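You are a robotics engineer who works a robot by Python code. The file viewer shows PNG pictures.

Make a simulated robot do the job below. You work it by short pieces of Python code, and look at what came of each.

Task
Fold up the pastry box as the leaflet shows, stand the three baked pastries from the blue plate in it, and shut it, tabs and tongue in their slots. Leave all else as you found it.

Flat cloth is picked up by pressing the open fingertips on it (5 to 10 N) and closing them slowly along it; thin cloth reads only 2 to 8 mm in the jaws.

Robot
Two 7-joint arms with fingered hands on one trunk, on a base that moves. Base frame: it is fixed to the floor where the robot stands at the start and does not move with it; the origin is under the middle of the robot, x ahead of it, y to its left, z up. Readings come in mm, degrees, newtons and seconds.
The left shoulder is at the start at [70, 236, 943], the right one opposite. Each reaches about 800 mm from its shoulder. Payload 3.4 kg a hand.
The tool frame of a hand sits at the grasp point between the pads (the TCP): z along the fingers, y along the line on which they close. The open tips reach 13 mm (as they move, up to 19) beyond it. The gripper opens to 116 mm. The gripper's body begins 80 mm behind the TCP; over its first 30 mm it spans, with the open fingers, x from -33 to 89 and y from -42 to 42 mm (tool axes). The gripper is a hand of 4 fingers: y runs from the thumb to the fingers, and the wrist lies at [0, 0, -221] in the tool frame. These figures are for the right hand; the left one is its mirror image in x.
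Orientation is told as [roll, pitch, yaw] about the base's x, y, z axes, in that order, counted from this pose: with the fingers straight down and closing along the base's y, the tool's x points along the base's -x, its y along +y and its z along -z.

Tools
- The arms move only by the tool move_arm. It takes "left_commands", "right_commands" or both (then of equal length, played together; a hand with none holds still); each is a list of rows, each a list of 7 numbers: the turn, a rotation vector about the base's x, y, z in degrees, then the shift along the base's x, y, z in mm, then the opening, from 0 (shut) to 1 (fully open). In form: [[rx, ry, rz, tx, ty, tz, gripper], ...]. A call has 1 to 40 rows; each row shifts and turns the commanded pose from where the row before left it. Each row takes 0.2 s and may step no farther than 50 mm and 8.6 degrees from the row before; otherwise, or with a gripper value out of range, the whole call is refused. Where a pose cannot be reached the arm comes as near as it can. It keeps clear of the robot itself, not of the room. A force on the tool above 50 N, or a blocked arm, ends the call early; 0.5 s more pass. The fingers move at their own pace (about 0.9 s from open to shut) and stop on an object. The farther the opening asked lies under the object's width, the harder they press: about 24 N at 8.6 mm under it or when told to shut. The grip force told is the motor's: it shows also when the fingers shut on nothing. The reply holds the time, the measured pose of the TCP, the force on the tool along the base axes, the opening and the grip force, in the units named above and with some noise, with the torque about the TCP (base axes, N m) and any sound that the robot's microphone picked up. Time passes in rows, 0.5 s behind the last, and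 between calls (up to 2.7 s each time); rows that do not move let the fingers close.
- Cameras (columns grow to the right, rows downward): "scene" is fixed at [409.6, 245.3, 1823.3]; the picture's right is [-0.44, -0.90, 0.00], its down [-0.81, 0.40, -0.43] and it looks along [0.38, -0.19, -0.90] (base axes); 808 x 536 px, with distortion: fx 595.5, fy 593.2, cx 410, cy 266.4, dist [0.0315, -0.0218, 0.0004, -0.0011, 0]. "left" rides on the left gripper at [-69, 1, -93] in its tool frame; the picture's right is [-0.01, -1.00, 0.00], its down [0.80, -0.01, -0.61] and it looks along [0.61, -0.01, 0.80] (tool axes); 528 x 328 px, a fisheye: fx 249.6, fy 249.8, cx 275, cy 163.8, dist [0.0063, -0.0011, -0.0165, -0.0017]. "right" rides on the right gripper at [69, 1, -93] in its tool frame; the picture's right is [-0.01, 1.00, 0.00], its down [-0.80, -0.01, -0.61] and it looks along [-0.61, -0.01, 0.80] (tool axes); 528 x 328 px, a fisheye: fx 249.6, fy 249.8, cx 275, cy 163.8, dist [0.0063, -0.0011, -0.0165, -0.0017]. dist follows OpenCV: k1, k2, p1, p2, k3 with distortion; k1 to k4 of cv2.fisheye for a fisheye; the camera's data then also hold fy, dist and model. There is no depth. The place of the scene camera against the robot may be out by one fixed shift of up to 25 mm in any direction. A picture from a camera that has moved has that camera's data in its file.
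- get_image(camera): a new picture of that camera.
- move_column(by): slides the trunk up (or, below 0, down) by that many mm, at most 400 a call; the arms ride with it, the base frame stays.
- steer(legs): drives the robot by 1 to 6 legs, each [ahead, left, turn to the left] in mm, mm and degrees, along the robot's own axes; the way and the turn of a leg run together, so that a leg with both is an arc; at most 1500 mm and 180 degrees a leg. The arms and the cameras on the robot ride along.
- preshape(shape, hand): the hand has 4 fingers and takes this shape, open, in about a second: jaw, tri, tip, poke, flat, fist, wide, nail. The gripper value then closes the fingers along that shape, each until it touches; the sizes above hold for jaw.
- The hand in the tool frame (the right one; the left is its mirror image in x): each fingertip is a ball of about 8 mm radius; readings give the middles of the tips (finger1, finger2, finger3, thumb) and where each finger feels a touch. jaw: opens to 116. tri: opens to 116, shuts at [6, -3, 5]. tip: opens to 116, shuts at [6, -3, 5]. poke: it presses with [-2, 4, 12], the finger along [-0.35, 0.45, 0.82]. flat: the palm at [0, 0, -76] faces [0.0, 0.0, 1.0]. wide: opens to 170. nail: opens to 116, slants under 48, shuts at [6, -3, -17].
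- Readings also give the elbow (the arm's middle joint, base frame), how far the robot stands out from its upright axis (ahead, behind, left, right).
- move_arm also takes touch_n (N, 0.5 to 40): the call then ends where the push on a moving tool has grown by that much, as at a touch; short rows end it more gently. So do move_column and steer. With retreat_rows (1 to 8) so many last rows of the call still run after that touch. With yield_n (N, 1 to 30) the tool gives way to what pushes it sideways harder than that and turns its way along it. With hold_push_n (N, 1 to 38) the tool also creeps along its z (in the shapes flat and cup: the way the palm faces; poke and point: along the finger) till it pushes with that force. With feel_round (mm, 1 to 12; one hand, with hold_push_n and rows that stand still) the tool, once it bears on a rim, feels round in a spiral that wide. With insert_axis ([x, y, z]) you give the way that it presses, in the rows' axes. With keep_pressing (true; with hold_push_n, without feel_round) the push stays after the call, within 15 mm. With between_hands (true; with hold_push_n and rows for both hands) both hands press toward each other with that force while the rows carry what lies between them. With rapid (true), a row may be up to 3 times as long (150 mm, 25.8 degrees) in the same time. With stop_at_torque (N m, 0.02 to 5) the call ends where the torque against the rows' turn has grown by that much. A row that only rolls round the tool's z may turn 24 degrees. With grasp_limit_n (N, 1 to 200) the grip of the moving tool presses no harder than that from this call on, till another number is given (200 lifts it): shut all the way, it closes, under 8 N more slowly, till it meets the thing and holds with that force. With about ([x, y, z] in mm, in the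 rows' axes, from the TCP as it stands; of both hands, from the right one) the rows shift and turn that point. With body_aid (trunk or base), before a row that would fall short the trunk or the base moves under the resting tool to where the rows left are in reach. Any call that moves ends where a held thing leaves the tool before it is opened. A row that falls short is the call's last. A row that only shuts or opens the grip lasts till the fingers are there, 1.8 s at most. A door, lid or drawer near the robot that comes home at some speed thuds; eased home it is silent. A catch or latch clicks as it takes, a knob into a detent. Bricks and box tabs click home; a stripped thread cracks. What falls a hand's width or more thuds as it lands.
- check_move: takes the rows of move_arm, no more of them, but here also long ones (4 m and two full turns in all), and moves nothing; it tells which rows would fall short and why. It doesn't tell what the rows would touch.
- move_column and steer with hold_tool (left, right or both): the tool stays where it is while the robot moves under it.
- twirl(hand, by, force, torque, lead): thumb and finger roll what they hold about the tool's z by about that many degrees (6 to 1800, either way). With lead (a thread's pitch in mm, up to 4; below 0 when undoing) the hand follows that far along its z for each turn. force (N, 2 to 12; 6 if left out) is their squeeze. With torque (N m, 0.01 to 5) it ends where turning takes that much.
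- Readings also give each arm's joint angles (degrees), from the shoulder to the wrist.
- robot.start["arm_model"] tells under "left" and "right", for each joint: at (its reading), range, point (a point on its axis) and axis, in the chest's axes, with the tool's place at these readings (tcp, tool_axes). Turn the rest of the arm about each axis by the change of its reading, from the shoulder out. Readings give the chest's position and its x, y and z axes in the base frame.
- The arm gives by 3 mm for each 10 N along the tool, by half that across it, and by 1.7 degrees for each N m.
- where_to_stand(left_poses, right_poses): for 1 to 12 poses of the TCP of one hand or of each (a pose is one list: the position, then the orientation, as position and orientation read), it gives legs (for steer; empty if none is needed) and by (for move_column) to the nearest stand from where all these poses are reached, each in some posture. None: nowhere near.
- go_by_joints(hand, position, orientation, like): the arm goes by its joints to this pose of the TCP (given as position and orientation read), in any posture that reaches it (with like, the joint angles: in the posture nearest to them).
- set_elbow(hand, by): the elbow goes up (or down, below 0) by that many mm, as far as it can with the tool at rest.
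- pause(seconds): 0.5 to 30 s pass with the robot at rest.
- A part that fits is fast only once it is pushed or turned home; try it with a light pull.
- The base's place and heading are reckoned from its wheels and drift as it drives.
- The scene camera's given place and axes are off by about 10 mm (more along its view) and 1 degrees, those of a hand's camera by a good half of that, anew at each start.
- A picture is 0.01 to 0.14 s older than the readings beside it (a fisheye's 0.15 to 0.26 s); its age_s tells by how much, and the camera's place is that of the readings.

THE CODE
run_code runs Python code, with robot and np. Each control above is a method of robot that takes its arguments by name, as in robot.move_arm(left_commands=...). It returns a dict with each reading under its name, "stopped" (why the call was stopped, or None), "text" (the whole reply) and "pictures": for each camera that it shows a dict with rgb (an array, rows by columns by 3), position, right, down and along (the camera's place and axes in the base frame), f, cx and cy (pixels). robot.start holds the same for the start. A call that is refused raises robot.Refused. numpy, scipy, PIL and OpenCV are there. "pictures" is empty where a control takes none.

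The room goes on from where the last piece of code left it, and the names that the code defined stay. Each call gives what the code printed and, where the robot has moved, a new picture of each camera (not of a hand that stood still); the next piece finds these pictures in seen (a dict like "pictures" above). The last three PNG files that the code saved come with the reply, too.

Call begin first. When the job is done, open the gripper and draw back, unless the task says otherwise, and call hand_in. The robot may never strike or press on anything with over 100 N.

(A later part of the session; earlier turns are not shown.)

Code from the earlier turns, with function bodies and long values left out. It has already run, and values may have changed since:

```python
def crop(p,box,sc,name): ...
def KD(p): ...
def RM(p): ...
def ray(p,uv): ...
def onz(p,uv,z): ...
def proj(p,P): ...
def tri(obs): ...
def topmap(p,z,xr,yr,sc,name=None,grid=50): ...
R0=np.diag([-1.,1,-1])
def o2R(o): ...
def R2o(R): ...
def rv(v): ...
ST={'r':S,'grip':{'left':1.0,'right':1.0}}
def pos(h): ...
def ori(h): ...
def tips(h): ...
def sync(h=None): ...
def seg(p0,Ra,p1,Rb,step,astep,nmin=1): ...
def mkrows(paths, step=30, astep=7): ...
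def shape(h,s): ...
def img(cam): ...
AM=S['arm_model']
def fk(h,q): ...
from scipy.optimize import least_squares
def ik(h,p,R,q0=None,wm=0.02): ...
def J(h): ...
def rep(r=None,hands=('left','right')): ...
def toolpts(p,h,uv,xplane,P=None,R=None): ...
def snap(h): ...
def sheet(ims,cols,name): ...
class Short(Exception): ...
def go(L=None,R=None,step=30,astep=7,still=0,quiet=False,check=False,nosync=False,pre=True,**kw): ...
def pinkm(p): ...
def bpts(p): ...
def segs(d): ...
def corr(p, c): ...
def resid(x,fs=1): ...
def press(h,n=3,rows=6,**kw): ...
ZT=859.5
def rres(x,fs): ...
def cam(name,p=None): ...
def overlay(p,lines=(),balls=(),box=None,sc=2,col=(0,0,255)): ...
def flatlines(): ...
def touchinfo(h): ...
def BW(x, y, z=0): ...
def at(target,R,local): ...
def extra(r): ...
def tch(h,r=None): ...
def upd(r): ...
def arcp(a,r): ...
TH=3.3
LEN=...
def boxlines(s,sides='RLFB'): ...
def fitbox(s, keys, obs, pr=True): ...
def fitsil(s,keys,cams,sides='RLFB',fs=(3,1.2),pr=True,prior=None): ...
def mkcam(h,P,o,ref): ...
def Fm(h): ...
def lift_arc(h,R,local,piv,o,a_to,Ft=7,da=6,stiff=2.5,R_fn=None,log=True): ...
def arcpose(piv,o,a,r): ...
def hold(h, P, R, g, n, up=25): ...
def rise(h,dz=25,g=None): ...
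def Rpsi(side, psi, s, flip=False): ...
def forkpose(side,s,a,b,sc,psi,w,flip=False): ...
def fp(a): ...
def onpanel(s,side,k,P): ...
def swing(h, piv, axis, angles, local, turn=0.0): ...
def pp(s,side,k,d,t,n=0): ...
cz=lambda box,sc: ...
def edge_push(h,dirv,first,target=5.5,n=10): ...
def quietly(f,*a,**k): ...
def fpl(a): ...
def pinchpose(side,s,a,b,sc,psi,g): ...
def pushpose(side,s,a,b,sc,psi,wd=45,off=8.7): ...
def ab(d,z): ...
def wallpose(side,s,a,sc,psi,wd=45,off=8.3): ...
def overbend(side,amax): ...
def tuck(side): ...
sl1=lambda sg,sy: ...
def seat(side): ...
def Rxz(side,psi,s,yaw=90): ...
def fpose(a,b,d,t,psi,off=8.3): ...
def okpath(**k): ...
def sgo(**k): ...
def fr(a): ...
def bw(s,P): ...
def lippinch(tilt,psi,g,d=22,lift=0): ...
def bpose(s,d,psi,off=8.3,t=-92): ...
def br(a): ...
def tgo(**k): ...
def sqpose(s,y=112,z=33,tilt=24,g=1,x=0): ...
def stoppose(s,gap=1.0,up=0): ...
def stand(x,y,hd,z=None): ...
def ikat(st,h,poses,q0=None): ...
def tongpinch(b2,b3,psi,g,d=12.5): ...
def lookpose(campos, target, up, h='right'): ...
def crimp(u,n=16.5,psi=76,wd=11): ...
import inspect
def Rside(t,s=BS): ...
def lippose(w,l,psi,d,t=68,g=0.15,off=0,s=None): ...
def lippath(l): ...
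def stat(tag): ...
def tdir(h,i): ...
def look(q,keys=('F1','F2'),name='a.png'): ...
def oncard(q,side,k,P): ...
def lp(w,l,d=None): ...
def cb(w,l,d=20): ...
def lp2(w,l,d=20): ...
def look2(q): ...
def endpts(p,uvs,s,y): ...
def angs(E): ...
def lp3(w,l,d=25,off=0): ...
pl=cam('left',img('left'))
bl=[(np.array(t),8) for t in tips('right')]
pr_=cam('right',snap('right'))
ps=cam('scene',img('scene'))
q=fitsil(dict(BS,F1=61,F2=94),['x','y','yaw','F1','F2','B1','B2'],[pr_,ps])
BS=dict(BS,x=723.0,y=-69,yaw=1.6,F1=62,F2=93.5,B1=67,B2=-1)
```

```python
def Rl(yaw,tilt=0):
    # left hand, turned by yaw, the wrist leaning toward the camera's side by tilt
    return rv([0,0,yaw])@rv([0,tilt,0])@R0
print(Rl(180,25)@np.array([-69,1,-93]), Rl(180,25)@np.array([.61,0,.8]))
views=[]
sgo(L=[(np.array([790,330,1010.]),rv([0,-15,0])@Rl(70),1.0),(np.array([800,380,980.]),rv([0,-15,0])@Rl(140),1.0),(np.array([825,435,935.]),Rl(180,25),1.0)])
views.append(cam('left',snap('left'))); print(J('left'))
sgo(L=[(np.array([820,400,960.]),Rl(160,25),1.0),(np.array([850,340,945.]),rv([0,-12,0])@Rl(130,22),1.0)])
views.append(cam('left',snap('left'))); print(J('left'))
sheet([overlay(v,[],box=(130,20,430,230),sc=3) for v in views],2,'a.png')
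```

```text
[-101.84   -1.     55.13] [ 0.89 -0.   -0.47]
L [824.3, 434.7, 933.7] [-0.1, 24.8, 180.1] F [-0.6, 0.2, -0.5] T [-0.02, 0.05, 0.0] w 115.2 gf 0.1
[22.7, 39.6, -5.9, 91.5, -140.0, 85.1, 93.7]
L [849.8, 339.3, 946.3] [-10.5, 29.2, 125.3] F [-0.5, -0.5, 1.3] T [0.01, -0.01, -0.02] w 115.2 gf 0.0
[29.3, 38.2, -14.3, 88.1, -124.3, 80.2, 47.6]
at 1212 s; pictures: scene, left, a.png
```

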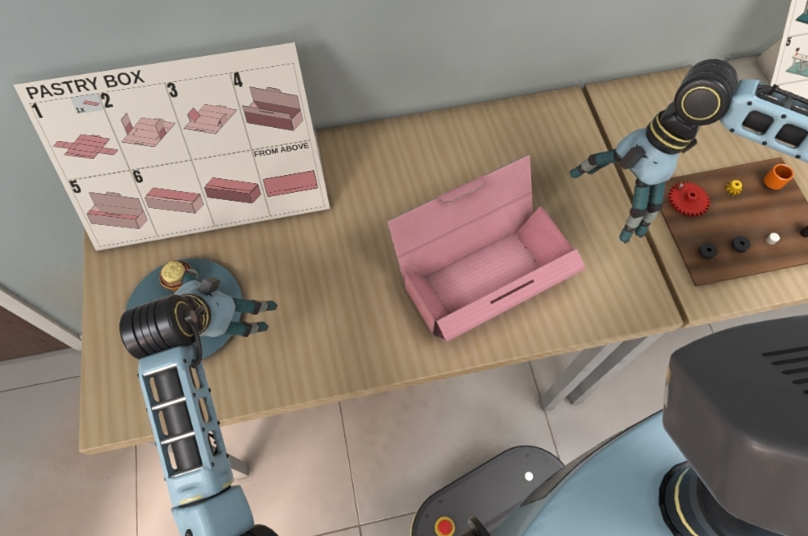

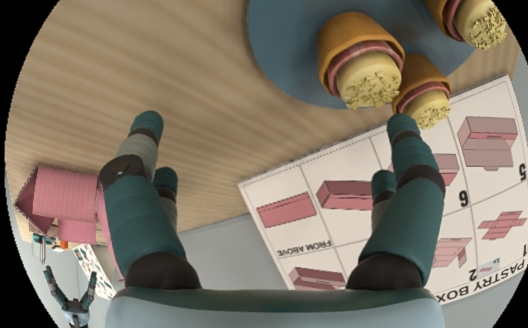

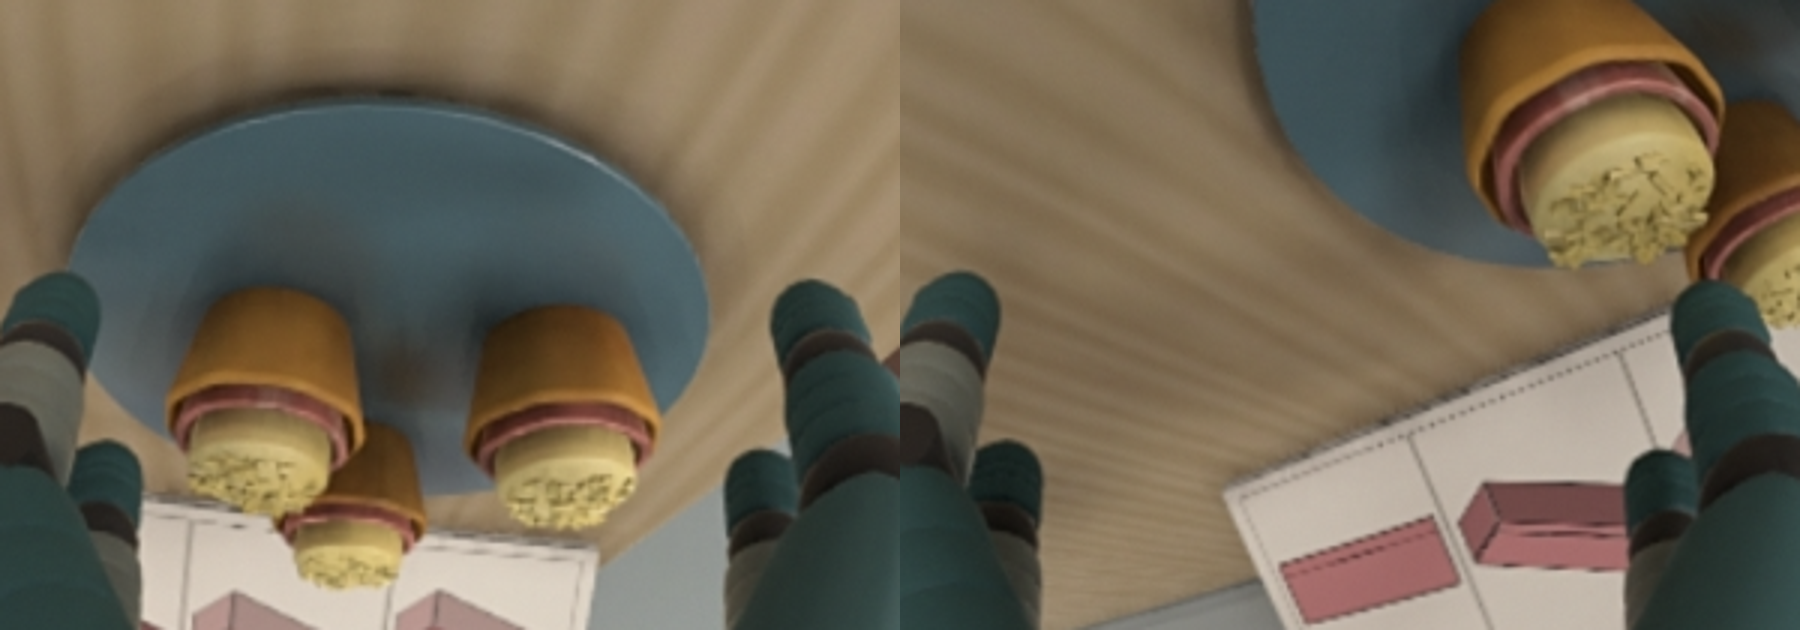

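```python
sgo(L=(np.array([800,320,985.]),rv([0,-12,0])@Rl(130,22),1.0),quiet=True)
views.append(cam('left',snap('left')))
v1=lambda u,v:(u/3+130-.5,v/3+20-.5)
def tri2(obs):
    A=np.zeros((3,3));b=np.zeros(3)
    for p,uv in obs:
        d=ray(p,uv)[0]; M=np.eye(3)-np.outer(d,d); A+=M; b+=M@p['position']
    X=np.linalg.solve(A,b); return X,[round(float(np.linalg.norm(np.cross(X-p['position'],ray(p,uv)[0]))),1) for p,uv in obs]
T={}
for k,a,b,c in (('A',v1(258,482),(371,88),(199,303)),('B',v1(566,495),(487,27),(149,321)),('C',v1(348,570),(430,112),(176,273))):
    T[k],e=tri2([(views[0],a),(views[1],b),(ps,c)]); print(k,T[k],e)
def circ(c,r,n=24): 
    t=np.linspace(0,2*np.pi,n+1); P=np.array(c)+r*np.c_[np.cos(t),np.sin(t),0*t]; return [(P[i],P[i+1]) for i in range(n)]
PD=dict(r0=21,r1=27,h1=30,rc=17.5,H=47); ZP=866
def pastlines(xy,z0): return circ([*xy,z0],PD['r0'])+circ([*xy,z0+PD['h1']],PD['r1'])+circ([*xy,z0+PD['H']],PD['rc'])
Ls=sum([pastlines(T[k][:2],ZP) for k in T],[])
sheet([overlay(views[0],Ls,box=(150,70,390,230),sc=3.7),overlay(views[1],Ls,box=(288,0,528,160),sc=3.7),overlay(views[2],Ls,box=(230,20,470,180),sc=3.7),overlay(ps,Ls,box=(100,245,280,365),sc=4.9)],2,'a.png')
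```

```text
A [879.88 389.94 919.84] [2.1, 1.4, 3.5]
B [883.29 467.2  922.49] [1.3, 1.1, 0.6]
C [947.59 406.52 919.93] [2.0, 2.2, 3.1]
at 1214 s; pictures: scene, left, a.png
```

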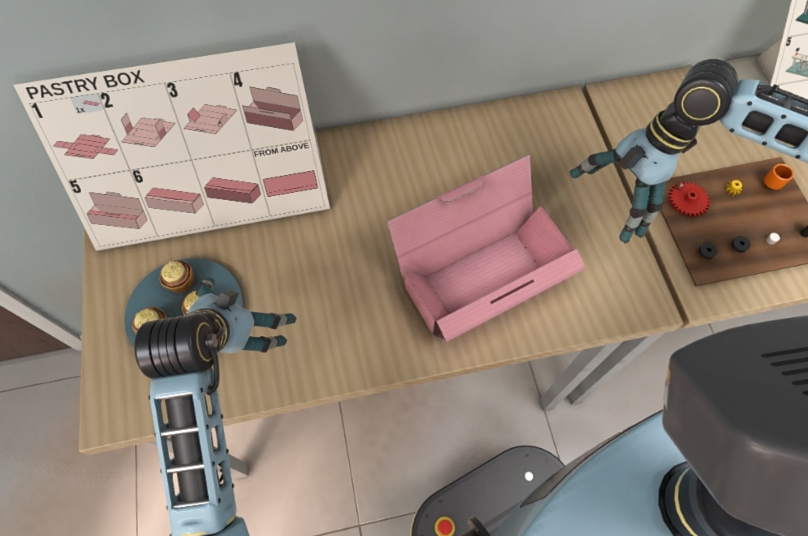

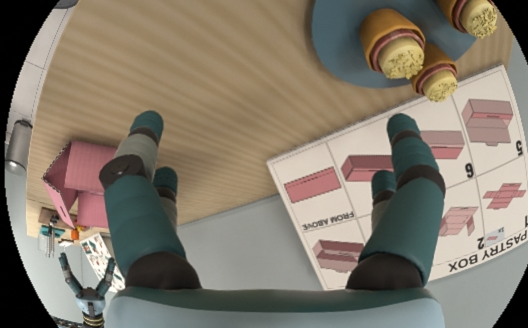

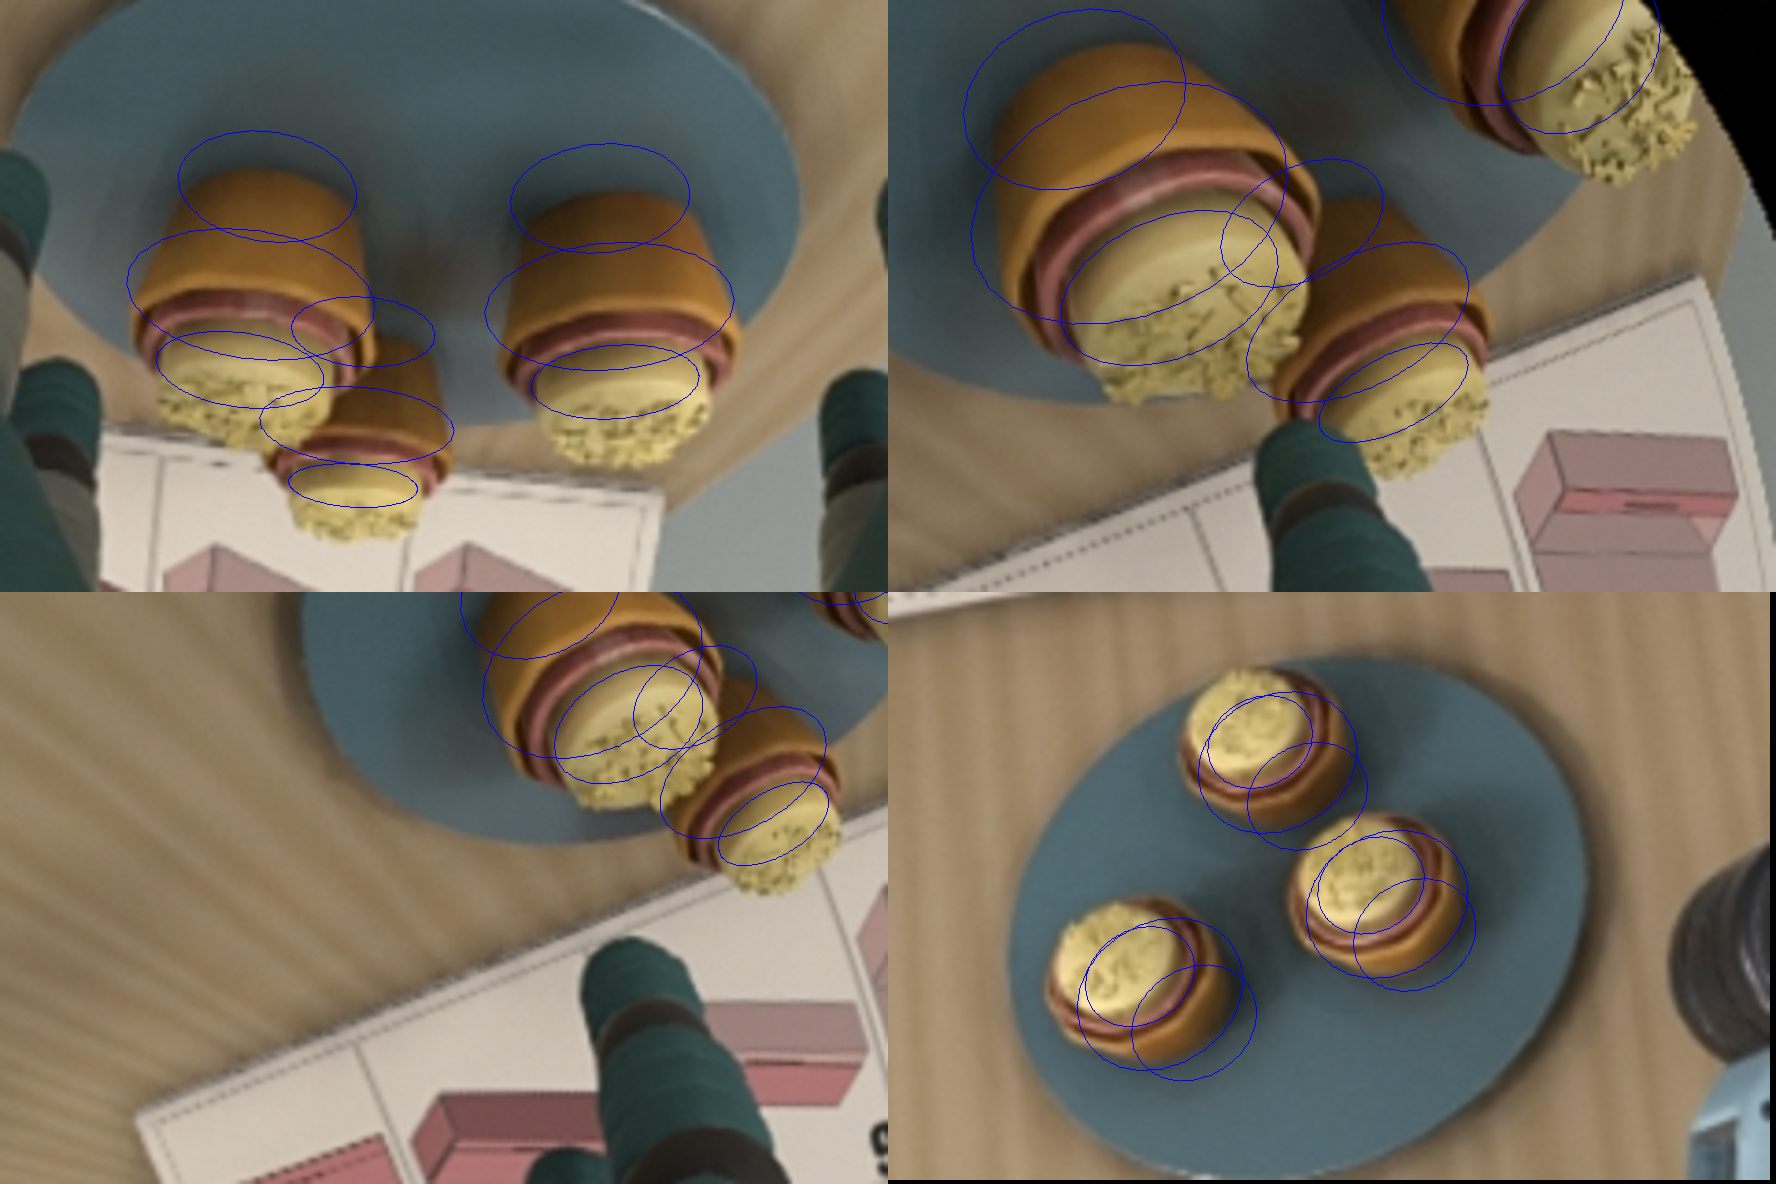

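```python
c1=lambda u,v:(u/3.7+150-.5,v/3.7+70-.5); c2=lambda u,v:((u-888)/3.7+288-.5,v/3.7-.5); c3=lambda u,v:(u/3.7+230-.5,(v-592)/3.7+20-.5); c4=lambda u,v:((u-888)/4.9+100-.5,(v-592)/4.9+245-.5)
V=[views[0],views[1],views[2],ps]; C=[c1,c2,c3,c4]
obs=[(0,'A',0,[(262,169),(215,175),(186,200),(320,180),(345,205)]),(0,'A',1,[(131,325),(378,345),(255,274),(180,282),(340,297)]),(0,'A',2,[(158,400),(333,410),(250,442),(245,366)]),
(0,'B',0,[(625,190),(570,198),(535,225),(680,203)]),(0,'B',1,[(499,360),(743,345),(620,298),(540,312),(700,305)]),(0,'B',2,[(536,420),(710,415),(620,460),(620,385)]),
(0,'C',1,[(266,455),(453,465),(365,423)]),(0,'C',2,[(291,515),(422,520),(355,538)]),
(1,'A',0,[(1130,43),(1060,60),(1010,110),(1180,52)]),(1,'A',1,[(1001,270),(1321,225),(1200,128),(1080,165),(1290,160)]),(1,'A',2,[(1090,360),(1305,300),(1190,392),(1200,245)]),
(1,'C',0,[(1365,198),(1400,207)]),(1,'C',1,[(1274,400),(1492,320),(1400,292)]),(1,'C',2,[(1486,410),(1400,470)]),
(3,'A',1,[(1287,905),(1463,880),(1390,814),(1350,958)]),(3,'B',1,[(1046,985),(1222,965),(1150,896),(1110,1044)]),(3,'C',1,[(1178,755),(1345,730),(1240,822)]),
(3,'A',0,[(1390,976),(1440,957)]),(3,'B',0,[(1160,1062),(1215,1032)]),(3,'C',0,[(1290,830),(1335,805)]),
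(0,'P',3,[(800,200),(775,120),(700,30),(20,120),(80,45),(560,418),(700,360),(770,280),(40,280)]),(2,'P',3,[(302,640),(330,735),(420,810),(560,843)]),(1,'P',3,[(900,355),(1000,392),(1100,404),(1520,235)]),
(3,'P',3,[(1008,960),(1588,880),(1350,656),(1100,755),(1230,1176),(1500,1075),(1060,1100),(1530,740)])]
tt=np.linspace(0,2*np.pi,361)
def res(v):
    xy=dict(A=v[0:2],B=v[2:4],C=v[4:6],P=v[6:8]); zp,r0,r1,h1,rc,H,rp=v[8:]; out=[]
    for i,k,j,pts in obs:
        r,z=[(r0,zp),(r1,zp+h1),(rc,zp+H),(rp,zp)][j]; U=proj(V[i],np.c_[xy[k][0]+r*np.cos(tt),xy[k][1]+r*np.sin(tt),z+0*tt])
        for p in pts:
            p=np.array(C[i](*p)); a=U[:-1]; w=U[1:]-a; t=np.clip(((p-a)*w).sum(1)/(w*w).sum(1),0,1); df=p-a-t[:,None]*w; d=np.linalg.norm(df,axis=1); m=d.argmin(); out.append(d[m]*np.sign(w[m,0]*df[m,1]-w[m,1]*df[m,0]))
    return np.array(out)
r=least_squares(res,[880,390,883,467,948,407,905,425,872,19.5,27,31,17.5,48,98],loss='soft_l1'); v=r.x; print(np.round(v,1),np.abs(r.fun).mean())
PXY=dict(A=v[0:2],B=v[2:4],C=v[4:6]); PLATE=v[6:8]; ZP=v[8]; PD=dict(zip(['r0','r1','h1','rc','H'],v[9:14]))
Ls=sum([pastlines(PXY[k],ZP) for k in PXY],[])+circ([*PLATE,ZP],v[14],48)
sheet([overlay(views[0],Ls,box=(150,70,390,230),sc=3.7),overlay(views[1],Ls,box=(288,0,528,160),sc=3.7),overlay(views[2],Ls,box=(230,20,470,180),sc=3.7),overlay(ps,Ls,box=(100,245,280,365),sc=4.9)],2,'a.png')
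```

```text
[884.4 390.7 891.1 470.3 954.5 407.1 903.2 420.  872.1  20.5  27.   30.9
  18.4  46.   97.1] 0.7075497365394733
at 1214 s; pictures: a.png
```

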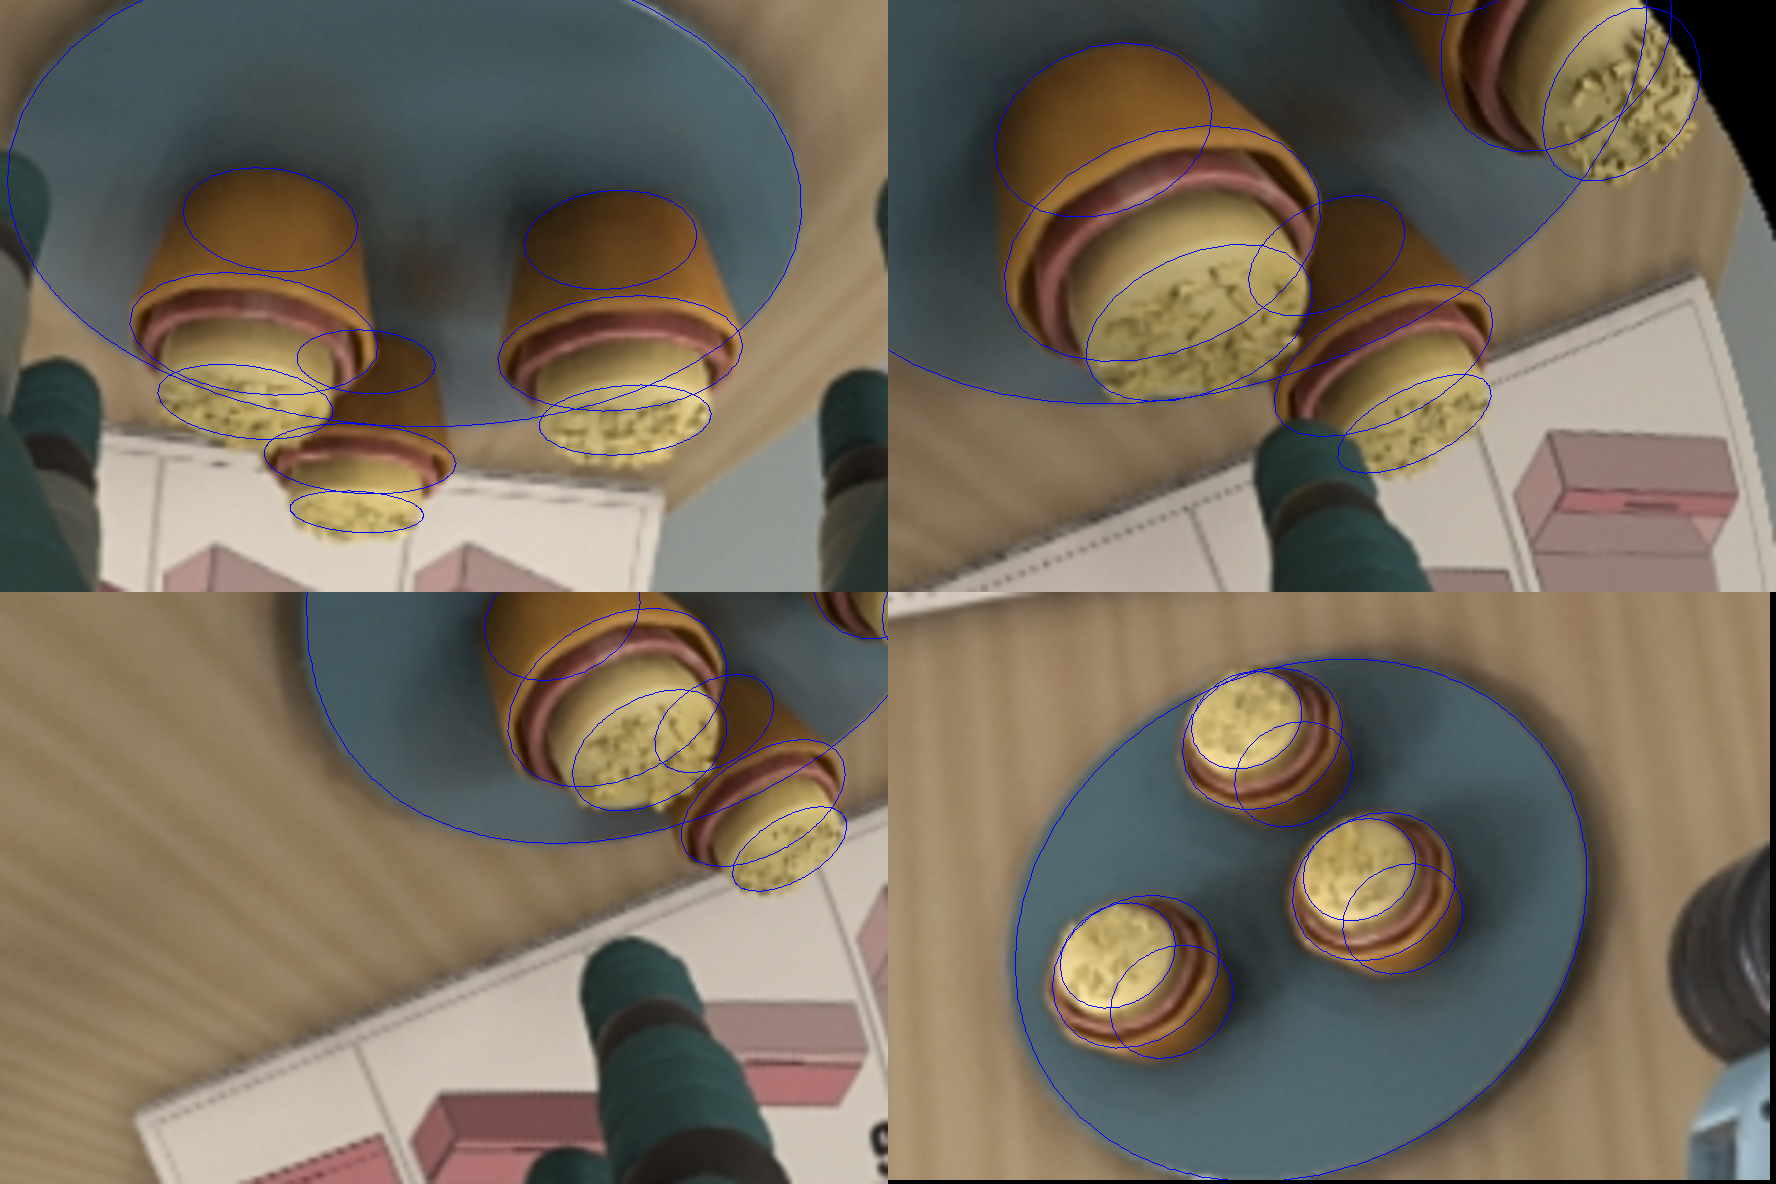

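```python
ims=[]
for g in (0.3,0.45):
    go(L=(np.array([790,280,1000.]),Rl(150,10),g),still=3,quiet=True); p=cam('left',snap('left')); R=p['R']; T0=p['tcp']; Ls=[]
    for y in range(-70,71,10): Ls.append((T0+R@[-19,y,10],T0+R@[-19,y,-80]))
    for z in range(-80,11,10): Ls.append((T0+R@[-19,-70,z],T0+R@[-19,70,z]))
    ims.append(overlay(p,Ls,[(T0+R@t,8) for t in p['tips']],box=(60,70,480,328),sc=2.2)); print(p['tips'].tolist(),ST['r'].get('left_grip_width'))
sheet(ims,2,'a.png')
```

```text
[[-19.3, 24.7, 3.8], [18.6, 24.5, 3.7], [18.9, -24.1, 4.0], [-18.4, -23.6, 4.4]] 34.1
[[-19.7, 34.2, 5.2], [19.5, 33.3, 4.8], [18.5, -33.6, 4.1], [-19.2, -33.9, 5.1]] 51.0
at 1218 s; pictures: scene, left, a.png
```

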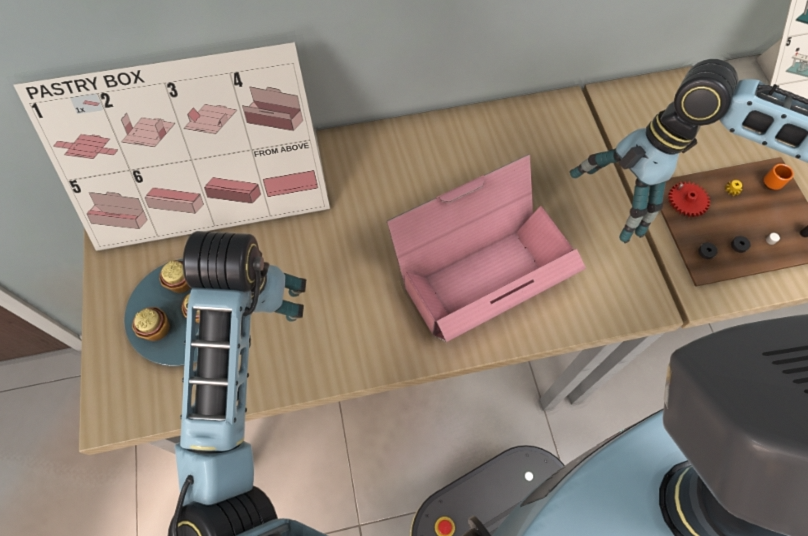

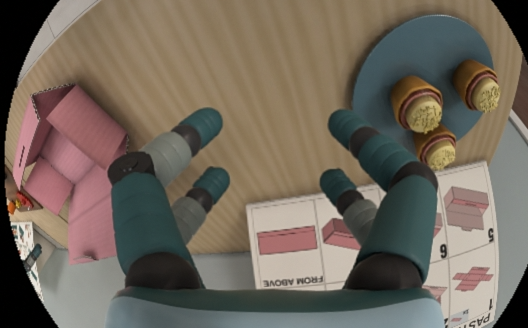

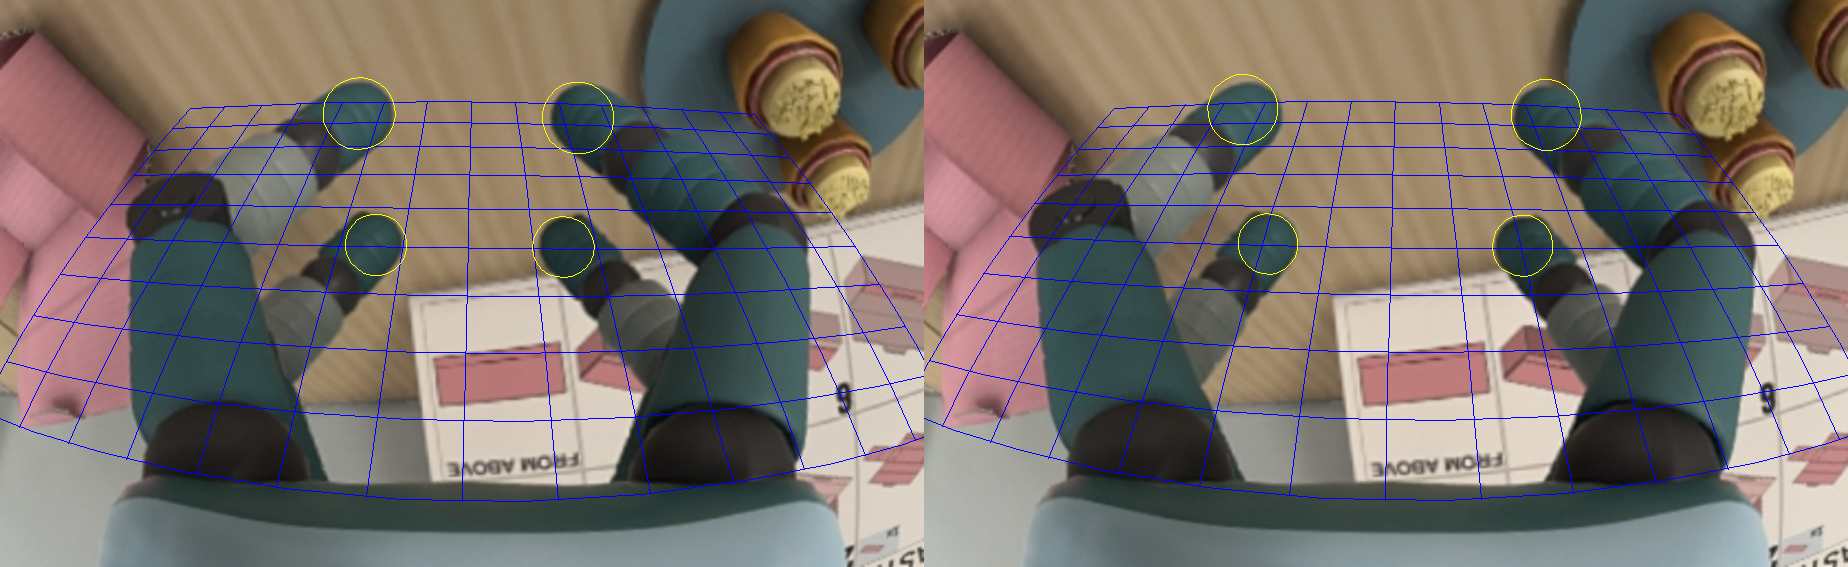

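```python
print('leaflet',onz(ps,(97,249),ZT),onz(ps,(329,208),ZT))
def handballs(P,R,w):
    f=lambda a,b:np.interp(w,[0,34,51,116],[a[0],a[1],a[2],b])
    ch=np.array([[w/2+8,5,8],[f((20,34,41),64),-13,7.8],[f((47,51,55),60),-38,10],[27,-80,11]]); out=[]
    for i in range(3):
        for t in np.linspace(0,1,9):
            y,z,r=ch[i]+(ch[i+1]-ch[i])*t
            out+=[(*(P+R@[a,b*y,z]),r) for a in(19,-19) for b in(1,-1)]
    return np.array(out)
def dpast(B,xy,z0):
    pr=np.array([[0,0],[PD['r0'],0],[PD['r1'],PD['h1']],[24,PD['h1']+3],[PD['rc'],PD['h1']+3],[PD['rc'],PD['H']+2],[0,PD['H']+2]])
    q=np.c_[np.linalg.norm(B[:,:2]-xy,axis=1),B[:,2]-z0]; a=pr[:-1]; w=pr[1:]-a
    t=np.clip(((q[:,None]-a)*w).sum(2)/(w*w).sum(1),0,1); return float((np.linalg.norm(q[:,None]-a-t[...,None]*w,axis=2).min(1)-B[:,3]).min())
def dbox(B,s):
    out={}
    for sd,k in (('R',2),('L',2),('F',1),('F',2),('B',1),('B',2),('B',3)):
        o=pp(s,sd,k,0,0,-TH/2); M=np.array([pp(s,sd,k,1,0,-TH/2)-o,pp(s,sd,k,0,1,-TH/2)-o,pp(s,sd,k,0,0,1-TH/2)-o]); c=(B[:,:3]-o)@M.T
        hw=48 if sd in'RL' else (41 if k==3 else 132.7)
        e=np.c_[c[:,0]-np.clip(c[:,0],0,LEN[sd][k-1]),c[:,1]-np.clip(c[:,1],-hw,hw),c[:,2]-np.clip(c[:,2],-TH/2,TH/2)]
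        out[sd+str(k)]=round(float((np.linalg.norm(e,axis=1)-B[:,3]).min()),1)
    return out
def Rpl(tau,tx=0,psi=0): return rv([0,0,psi])@rv([0,-tx,0])@rv([tau,0,0])@rv([0,0,180])@R0
def gpose(xy,z0,R,g,hz=22,sh=(0,0,0)): return (at(np.array([*xy,z0+hz])+sh,R,[0,0,5]),R,g)
for k,R,oth in (('B',Rpl(9,0,-60),'AC'),('A',Rpl(-9,0,13),'C'),('C',Rpl(0,7,0),'')):
    for w in (56,62):
        d=[]
        for up in range(0,50,3):
            P,_,_=gpose(PXY[k],ZP,R,0); B=handballs(P+[0,0,up],R,w); d.append([dpast(B,PXY[j],ZP) for j in k+oth])
        print(k,w,np.round(np.min(d,0),1))
for yb,tau,tx in ((66.5,9,0),(-66.5,-9,0),(0,0,7)):
    R=Rpl(tau,tx,BS['yaw']); c=bw(BS,[-5,yb,0])
    for w,sh in ((37,0),(50,3)):
        P,_,_=gpose(c[:2],c[2],R,0,sh=(0,-np.sign(yb)*sh,0)); Bs=[handballs(P+[0,0,up],R,w) for up in range(0,70,3)]
        print(yb,w,dbox(np.concatenate(Bs),BS),'own',round(min(dpast(B,c[:2],c[2]) for B in (Bs if w>40 else Bs[:1])),1),'nb',[round(min(dpast(B,bw(BS,[-5,y,0])[:2],c[2]) for B in Bs),1) for y in (66.5,-66.5) if y!=yb])
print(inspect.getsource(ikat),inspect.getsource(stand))
```

```text
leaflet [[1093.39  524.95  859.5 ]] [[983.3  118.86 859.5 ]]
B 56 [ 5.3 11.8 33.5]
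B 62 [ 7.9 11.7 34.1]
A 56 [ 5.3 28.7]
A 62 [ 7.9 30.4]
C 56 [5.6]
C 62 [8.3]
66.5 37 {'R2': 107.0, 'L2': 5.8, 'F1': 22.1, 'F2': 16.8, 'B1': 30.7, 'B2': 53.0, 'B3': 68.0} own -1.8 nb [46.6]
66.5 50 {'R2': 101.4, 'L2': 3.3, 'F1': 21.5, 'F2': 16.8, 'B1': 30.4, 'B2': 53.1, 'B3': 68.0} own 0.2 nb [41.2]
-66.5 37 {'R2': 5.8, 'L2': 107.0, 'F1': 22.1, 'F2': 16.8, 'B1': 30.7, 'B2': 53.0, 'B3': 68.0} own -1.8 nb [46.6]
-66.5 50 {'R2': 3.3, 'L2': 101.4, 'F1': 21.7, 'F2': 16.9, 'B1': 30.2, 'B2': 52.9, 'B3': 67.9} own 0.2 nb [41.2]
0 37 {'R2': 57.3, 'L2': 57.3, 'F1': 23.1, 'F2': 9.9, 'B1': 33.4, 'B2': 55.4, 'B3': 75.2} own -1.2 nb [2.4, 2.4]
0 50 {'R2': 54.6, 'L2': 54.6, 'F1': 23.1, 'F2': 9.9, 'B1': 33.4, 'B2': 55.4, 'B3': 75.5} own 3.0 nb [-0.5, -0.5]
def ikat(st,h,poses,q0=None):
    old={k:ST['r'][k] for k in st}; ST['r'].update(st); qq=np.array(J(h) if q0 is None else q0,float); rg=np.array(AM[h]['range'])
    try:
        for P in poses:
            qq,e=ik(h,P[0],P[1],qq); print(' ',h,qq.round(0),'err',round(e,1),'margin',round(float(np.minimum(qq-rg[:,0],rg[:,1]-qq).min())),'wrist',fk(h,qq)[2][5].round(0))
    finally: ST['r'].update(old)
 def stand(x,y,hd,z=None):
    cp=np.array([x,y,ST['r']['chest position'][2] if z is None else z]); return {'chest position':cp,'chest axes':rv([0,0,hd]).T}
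at 1218 s; pictures: none, as the robot has not moved
```

```python
PICK=dict(B=Rpl(9,0,-60),A=Rpl(-9,0,13),C=Rpl(0,7,0)); PLACE=dict(B=(66.5,9,0),A=(-66.5,-9,0),C=(0,0,7))
def placepose(k,g,up=0,sh=0,xb=-5):
    yb,tau,tx=PLACE[k]; c=bw(BS,[xb,yb,0]); return gpose(c[:2],c[2],Rpl(tau,tx,BS['yaw']),g,sh=(0,-np.sign(yb)*sh,up))
ps_=[]
for k in 'BAC': ps_+=[gpose(PXY[k],ZP+90,PICK[k],0),gpose(PXY[k],ZP,PICK[k],0),placepose(k,0,120),placepose(k,0)]
ikat(stand(350,45,2.2),'left',ps_)
r=upd(robot.steer(legs=[[82,21,0]],hold_tool='both')); sync('left'); sync('right'); rep(r); print(r['robot x, y, heading'],extra(r))
```

```text
left [  51.   49.  -35.   79. -126.  100.   40.] err 0.0 margin 15 wrist [ 860.  452. 1208.]
  left [  44.   47.  -37.   74. -129.   88.   39.] err 0.0 margin 27 wrist [ 860.  453. 1118.]
  left [  69.   -3.  -73.   89. -111.  115.  172.] err 12.6 margin 0 wrist [ 728.  -36. 1227.]
  left [  58.   -1.  -82.   85. -124.  104.  172.] err 0.0 margin 0 wrist [ 717.  -38. 1108.]
  left [  63.   50.  -53.   76. -103.   96.  121.] err 0.0 margin 19 wrist [ 876.  425. 1208.]
  left [  55.   48.  -56.   71. -106.   85.  117.] err 0.0 margin 30 wrist [ 876.  425. 1118.]
  left [ 112.  -18. -112.   75.  -59.   61.  172.] err 0.1 margin 0 wrist [ 719. -100. 1228.]
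  left [  96.  -23. -122.   68.  -68.   52.  172.] err 1.7 margin 0 wrist [ 721. -100. 1108.]
  left [ 104.   37. -126.   57.  -66.   68.  102.] err 0.0 margin 21 wrist [ 927.  407. 1209.]
  left [  93.   34. -126.   51.  -66.   59.   99.] err 0.0 margin 21 wrist [ 927.  407. 1119.]
  left [ 132.  -20. -124.   89.  -46.   52.  172.] err 0.0 margin 0 wrist [ 690.  -70. 1229.]
  left [ 110.  -23. -132.   81.  -58.   47.  172.] err 15.7 margin 0 wrist [ 711.  -63. 1112.]
L [789.3, 280.6, 1000.4] [-0.1, 10.0, 149.8] F [-0.3, 0.5, -0.6] T [0.0, -0.02, 0.0] w 51.3 gf 0.0
R [705.4, -263.1, 1008.8] [0.0, -20.1, 90.9] F [0.6, -0.3, -0.2] T [-0.01, 0.02, 0.01] w 116.0 gf 0.0
[349.8, 46.6, 2.0] []
at 1221 s; pictures: scene
```

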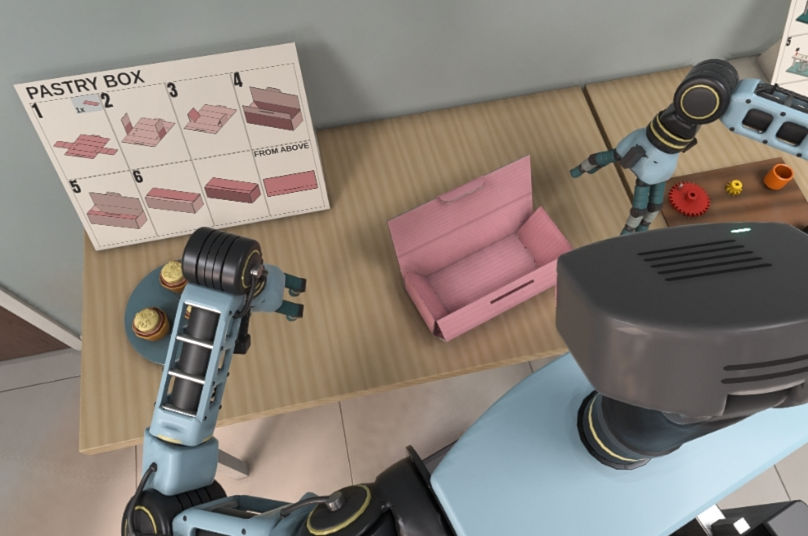

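```python
def Rpl(tau,tx=0,psi=0): return rv([0,0,psi])@rv([0,-tx,0])@rv([tau,0,0])@R0
PICK=dict(B=Rpl(9,7,-55),A=Rpl(-9,7,13),C=Rpl(0,7,0)); PLACE=dict(B=(66.5,9,7),A=(-66.5,-9,7),C=(0,0,7))
def bodyballs(P,R):
    return np.array([(*(P+R@[x,y,z]),2) for x in (-89,-60,0,33) for y in(-42,0,42) for z in(-80,-95,-110,-125)]+[(*(P+R@[x,y,z]),2) for x in (-45,62) for y in(-42,0,42) for z in(-140,-170,-200)])
for k,oth in (('B','AC'),('A','C'),('C','')):
    R=PICK[k]; P,_,_=gpose(PXY[k],ZP,R,0); print(k,np.round(np.min([[dpast(handballs(P+[0,0,up],R,62),PXY[j],ZP) for j in k+oth] for up in range(0,50,3)],0),1))
    P,R,_=placepose(k,0); print(dbox(np.concatenate([handballs(P+[0,0,up],R,50) for up in range(0,100,4)]),BS),dbox(np.concatenate([bodyballs(P+[0,0,up],R) for up in range(0,100,4)]),BS))
for z in (1237,1300):
    ps_=[]
    for k in 'BAC': ps_+=[gpose(PXY[k],ZP+90,PICK[k],0),gpose(PXY[k],ZP,PICK[k],0),placepose(k,0,105),placepose(k,0)]
    print(z); ikat(stand(350,46,2.0,z),'left',ps_,q0=[49,50,-38,80,-120,100,-100])
print(AM['left']['range'])
```

```text
B [ 7.6  8.6 38.6]
{'R2': 102.9, 'L2': -0.4, 'F1': 21.2, 'F2': 9.9, 'B1': 30.8, 'B2': 54.7, 'B3': 73.0} {'R2': 136.5, 'L2': 53.4, 'F1': 45.1, 'F2': 14.9, 'B1': 40.1, 'B2': 18.1, 'B3': 17.1}
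A [ 7.6 29.9]
{'R2': -0.4, 'L2': 102.9, 'F1': 21.2, 'F2': 9.9, 'B1': 30.8, 'B2': 54.7, 'B3': 73.0} {'R2': 53.4, 'L2': 136.5, 'F1': 45.1, 'F2': 14.9, 'B1': 40.1, 'B2': 18.1, 'B3': 17.1}
C [8.3]
{'R2': 54.6, 'L2': 54.6, 'F1': 23.1, 'F2': 9.9, 'B1': 33.4, 'B2': 55.4, 'B3': 73.5} {'R2': 93.4, 'L2': 93.4, 'F1': 49.8, 'F2': 22.0, 'B1': 47.7, 'B2': 22.0, 'B3': 18.0}
1237
  left [  50.   55.  -37.   81. -117.   93. -134.] err 0.0 margin 22 wrist [ 846.  472. 1206.]
  left [  43.   52.  -40.   76. -120.   81. -136.] err 0.0 margin 34 wrist [ 846.  472. 1116.]
  left [  67.   -2.  -76.   96. -119.  115.   -0.] err 0.0 margin 0 wrist [ 690.  -39. 1212.]
  left [  60.   -0.  -86.   90. -127.  102.   -2.] err 0.0 margin 13 wrist [ 690.  -39. 1107.]
  left [  63.   57.  -58.   86. -102.   87.  -56.] err 0.0 margin 28 wrist [ 850.  419. 1206.]
  left [  55.   54.  -61.   81. -105.   76.  -58.] err 0.0 margin 39 wrist [ 850.  419. 1116.]
  left [  68.  -15.  -76.   80. -122.   96.   -3.] err 0.0 margin 8 wrist [ 692. -101. 1212.]
  left [  59.  -14.  -85.   74. -128.   83.   -5.] err 0.0 margin 9 wrist [ 692. -101. 1107.]
  left [  74.   40.  -66.   58. -109.   89.  -77.] err 0.0 margin 26 wrist [ 927.  407. 1209.]
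  left [  67.   36.  -68.   51. -111.   78.  -80.] err 0.0 margin 37 wrist [ 927.  407. 1119.]
  left [  67.   -9.  -76.   89. -121.  106.   -1.] err 0.0 margin 9 wrist [ 690.  -70. 1214.]
  left [  59.   -7.  -85.   83. -128.   94.   -3.] err 0.0 margin 16 wrist [ 690.  -70. 1109.]
1300
  left [  45.   53.  -39.   78. -118.   84. -135.] err 0.0 margin 31 wrist [ 846.  472. 1206.]
  left [  40.   48.  -42.   68. -122.   73. -138.] err 0.0 margin 34 wrist [ 846.  472. 1116.]
  left [  52.   -3.  -74.   94. -137.  115.   -8.] err 0.0 margin 0 wrist [ 690.  -39. 1212.]
  left [  46.   -2.  -82.   83. -143.  100.  -10.] err 0.0 margin 15 wrist [ 690.  -39. 1107.]
  left [  48.   51.  -45.   83. -112.   85.  -59.] err 0.0 margin 30 wrist [ 850.  419. 1206.]
  left [  42.   47.  -49.   74. -115.   74.  -63.] err 0.0 margin 41 wrist [ 850.  419. 1116.]
  left [  51.  -17.  -72.   78. -140.   96.  -11.] err 0.0 margin 6 wrist [ 692. -101. 1212.]
  left [  44.  -16.  -78.   66. -145.   81.  -14.] err 0.0 margin 7 wrist [ 692. -101. 1107.]
  left [  63.   35.  -53.   54. -121.   86.  -81.] err 0.0 margin 29 wrist [ 927.  407. 1209.]
  left [  59.   28.  -55.   40. -122.   74.  -86.] err 0.0 margin 38 wrist [ 927.  407. 1119.]
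  left [  48.  -11.  -70.   86. -143.  108.  -11.] err 0.0 margin 7 wrist [ 690.  -70. 1214.]
  left [  42.   -9.  -77.   76. -148.   93.  -14.] err 0.0 margin 14 wrist [ 690.  -70. 1109.]
[[-66.0, 170.0], [-23.0, 147.0], [-147.0, 147.0], [2.0, 144.0], [-164.0, 164.0], [-115.0, 115.0], [-172.0, 172.0]]
at 1221 s; pictures: none, as the robot has not moved
```

```python
PICK=dict(B=Rpl(7.5,5,-55),A=Rpl(-7.5,5,13),C=Rpl(0,7,0)); PLACE=dict(B=(66.5,7.5,5),A=(-66.5,-7.5,5),C=(0,0,7))
for w,sh in((37,0),(51,2.5)):
    P,R,_=placepose('B',0,sh=sh); print(dbox(np.concatenate([handballs(P+[0,0,up],R,w) for up in range(0,100,4)]),BS),dbox(np.concatenate([bodyballs(P+[0,0,up],R) for up in range(0,100,4)]),BS))
GO=0.55
sgo(L=[(np.array([800,320,1010.]),rv([0,-8,0])@Rl(75),GO),(np.array([830,390,1005.]),rv([0,-8,0])@Rl(0),GO),gpose(PXY['B'],ZP+95,PICK['B'],GO),gpose(PXY['B'],ZP+55,PICK['B'],GO)])
def plook(ks,box=(130,0,430,240)):
    pl=cam('left',snap('left')); Ls=sum([pastlines(PXY[k],ZP) for k in ks],[])
    sheet([overlay(pl,Ls,box=box,sc=3),overlay(pl,[],box=box,sc=3)],2,'a.png'); return pl
pl=plook('ABC'); print(J('left'))
```

```text
{'R2': 107.6, 'L2': 4.6, 'F1': 22.0, 'F2': 11.9, 'B1': 31.4, 'B2': 55.0, 'B3': 72.2} {'R2': 139.6, 'L2': 52.4, 'F1': 48.8, 'F2': 18.4, 'B1': 38.6, 'B2': 14.9, 'B3': 14.2}
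{'R2': 102.4, 'L2': 1.1, 'F1': 21.5, 'F2': 11.8, 'B1': 31.1, 'B2': 55.0, 'B3': 72.2} {'R2': 137.5, 'L2': 54.0, 'F1': 48.7, 'F2': 18.4, 'B1': 38.6, 'B2': 14.9, 'B3': 14.2}
L [891.3, 470.9, 954.2] [7.3, -4.8, -55.1] F [-0.6, 0.1, 0.8] T [-0.02, 0.0, 0.02] w 63.6 gf 0.1
[56.9, 58.3, -53.5, 79.0, -110.1, 85.2, -132.2]
at 1228 s; pictures: scene, left, a.png
```

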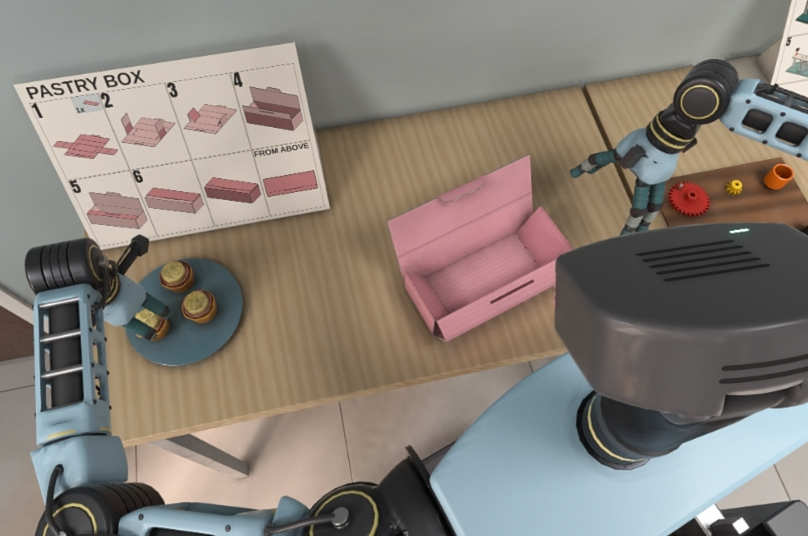

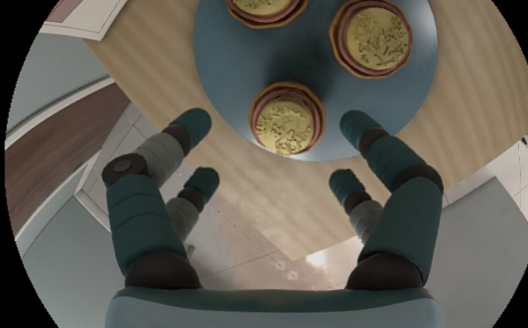

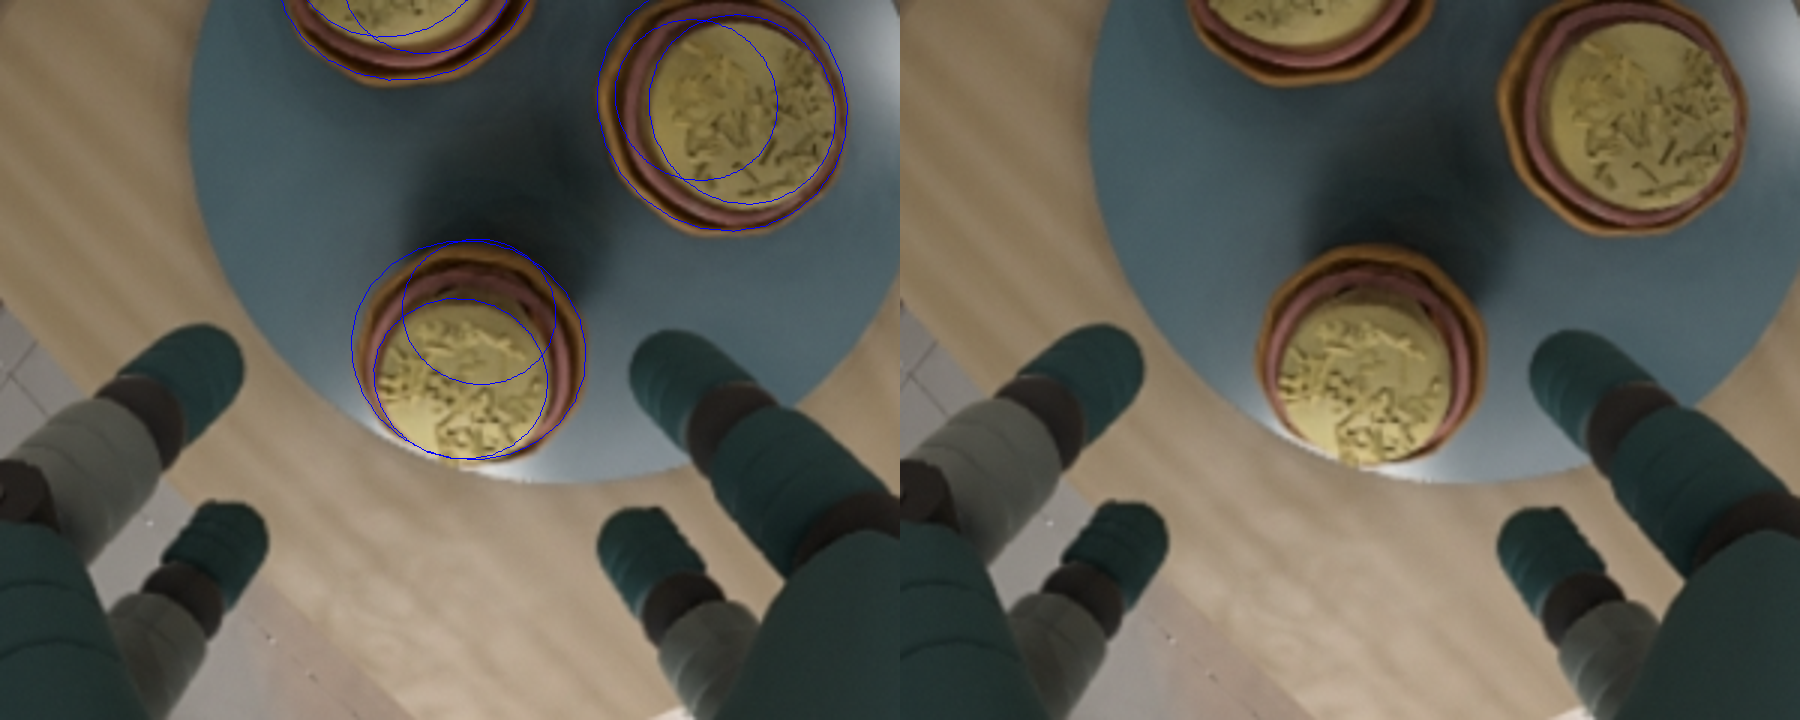

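```python
PXY['B']=PXY['B']+np.array([-0.9,0.2])
sgo(L=gpose(PXY['B'],ZP,PICK['B'],GO,hz=21.5),step=8,still=2); print(tch('left'))
pl=plook('B',box=(130,40,430,280))
```

```text
L [887.9, 470.8, 899.2] [7.4, -4.7, -55.0] F [0.41, 0.31, -0.09] T [-0.03, -0.02, 0.01] w 63.6 gf 0.1
None
at 1230 s; pictures: scene, left, a.png
```

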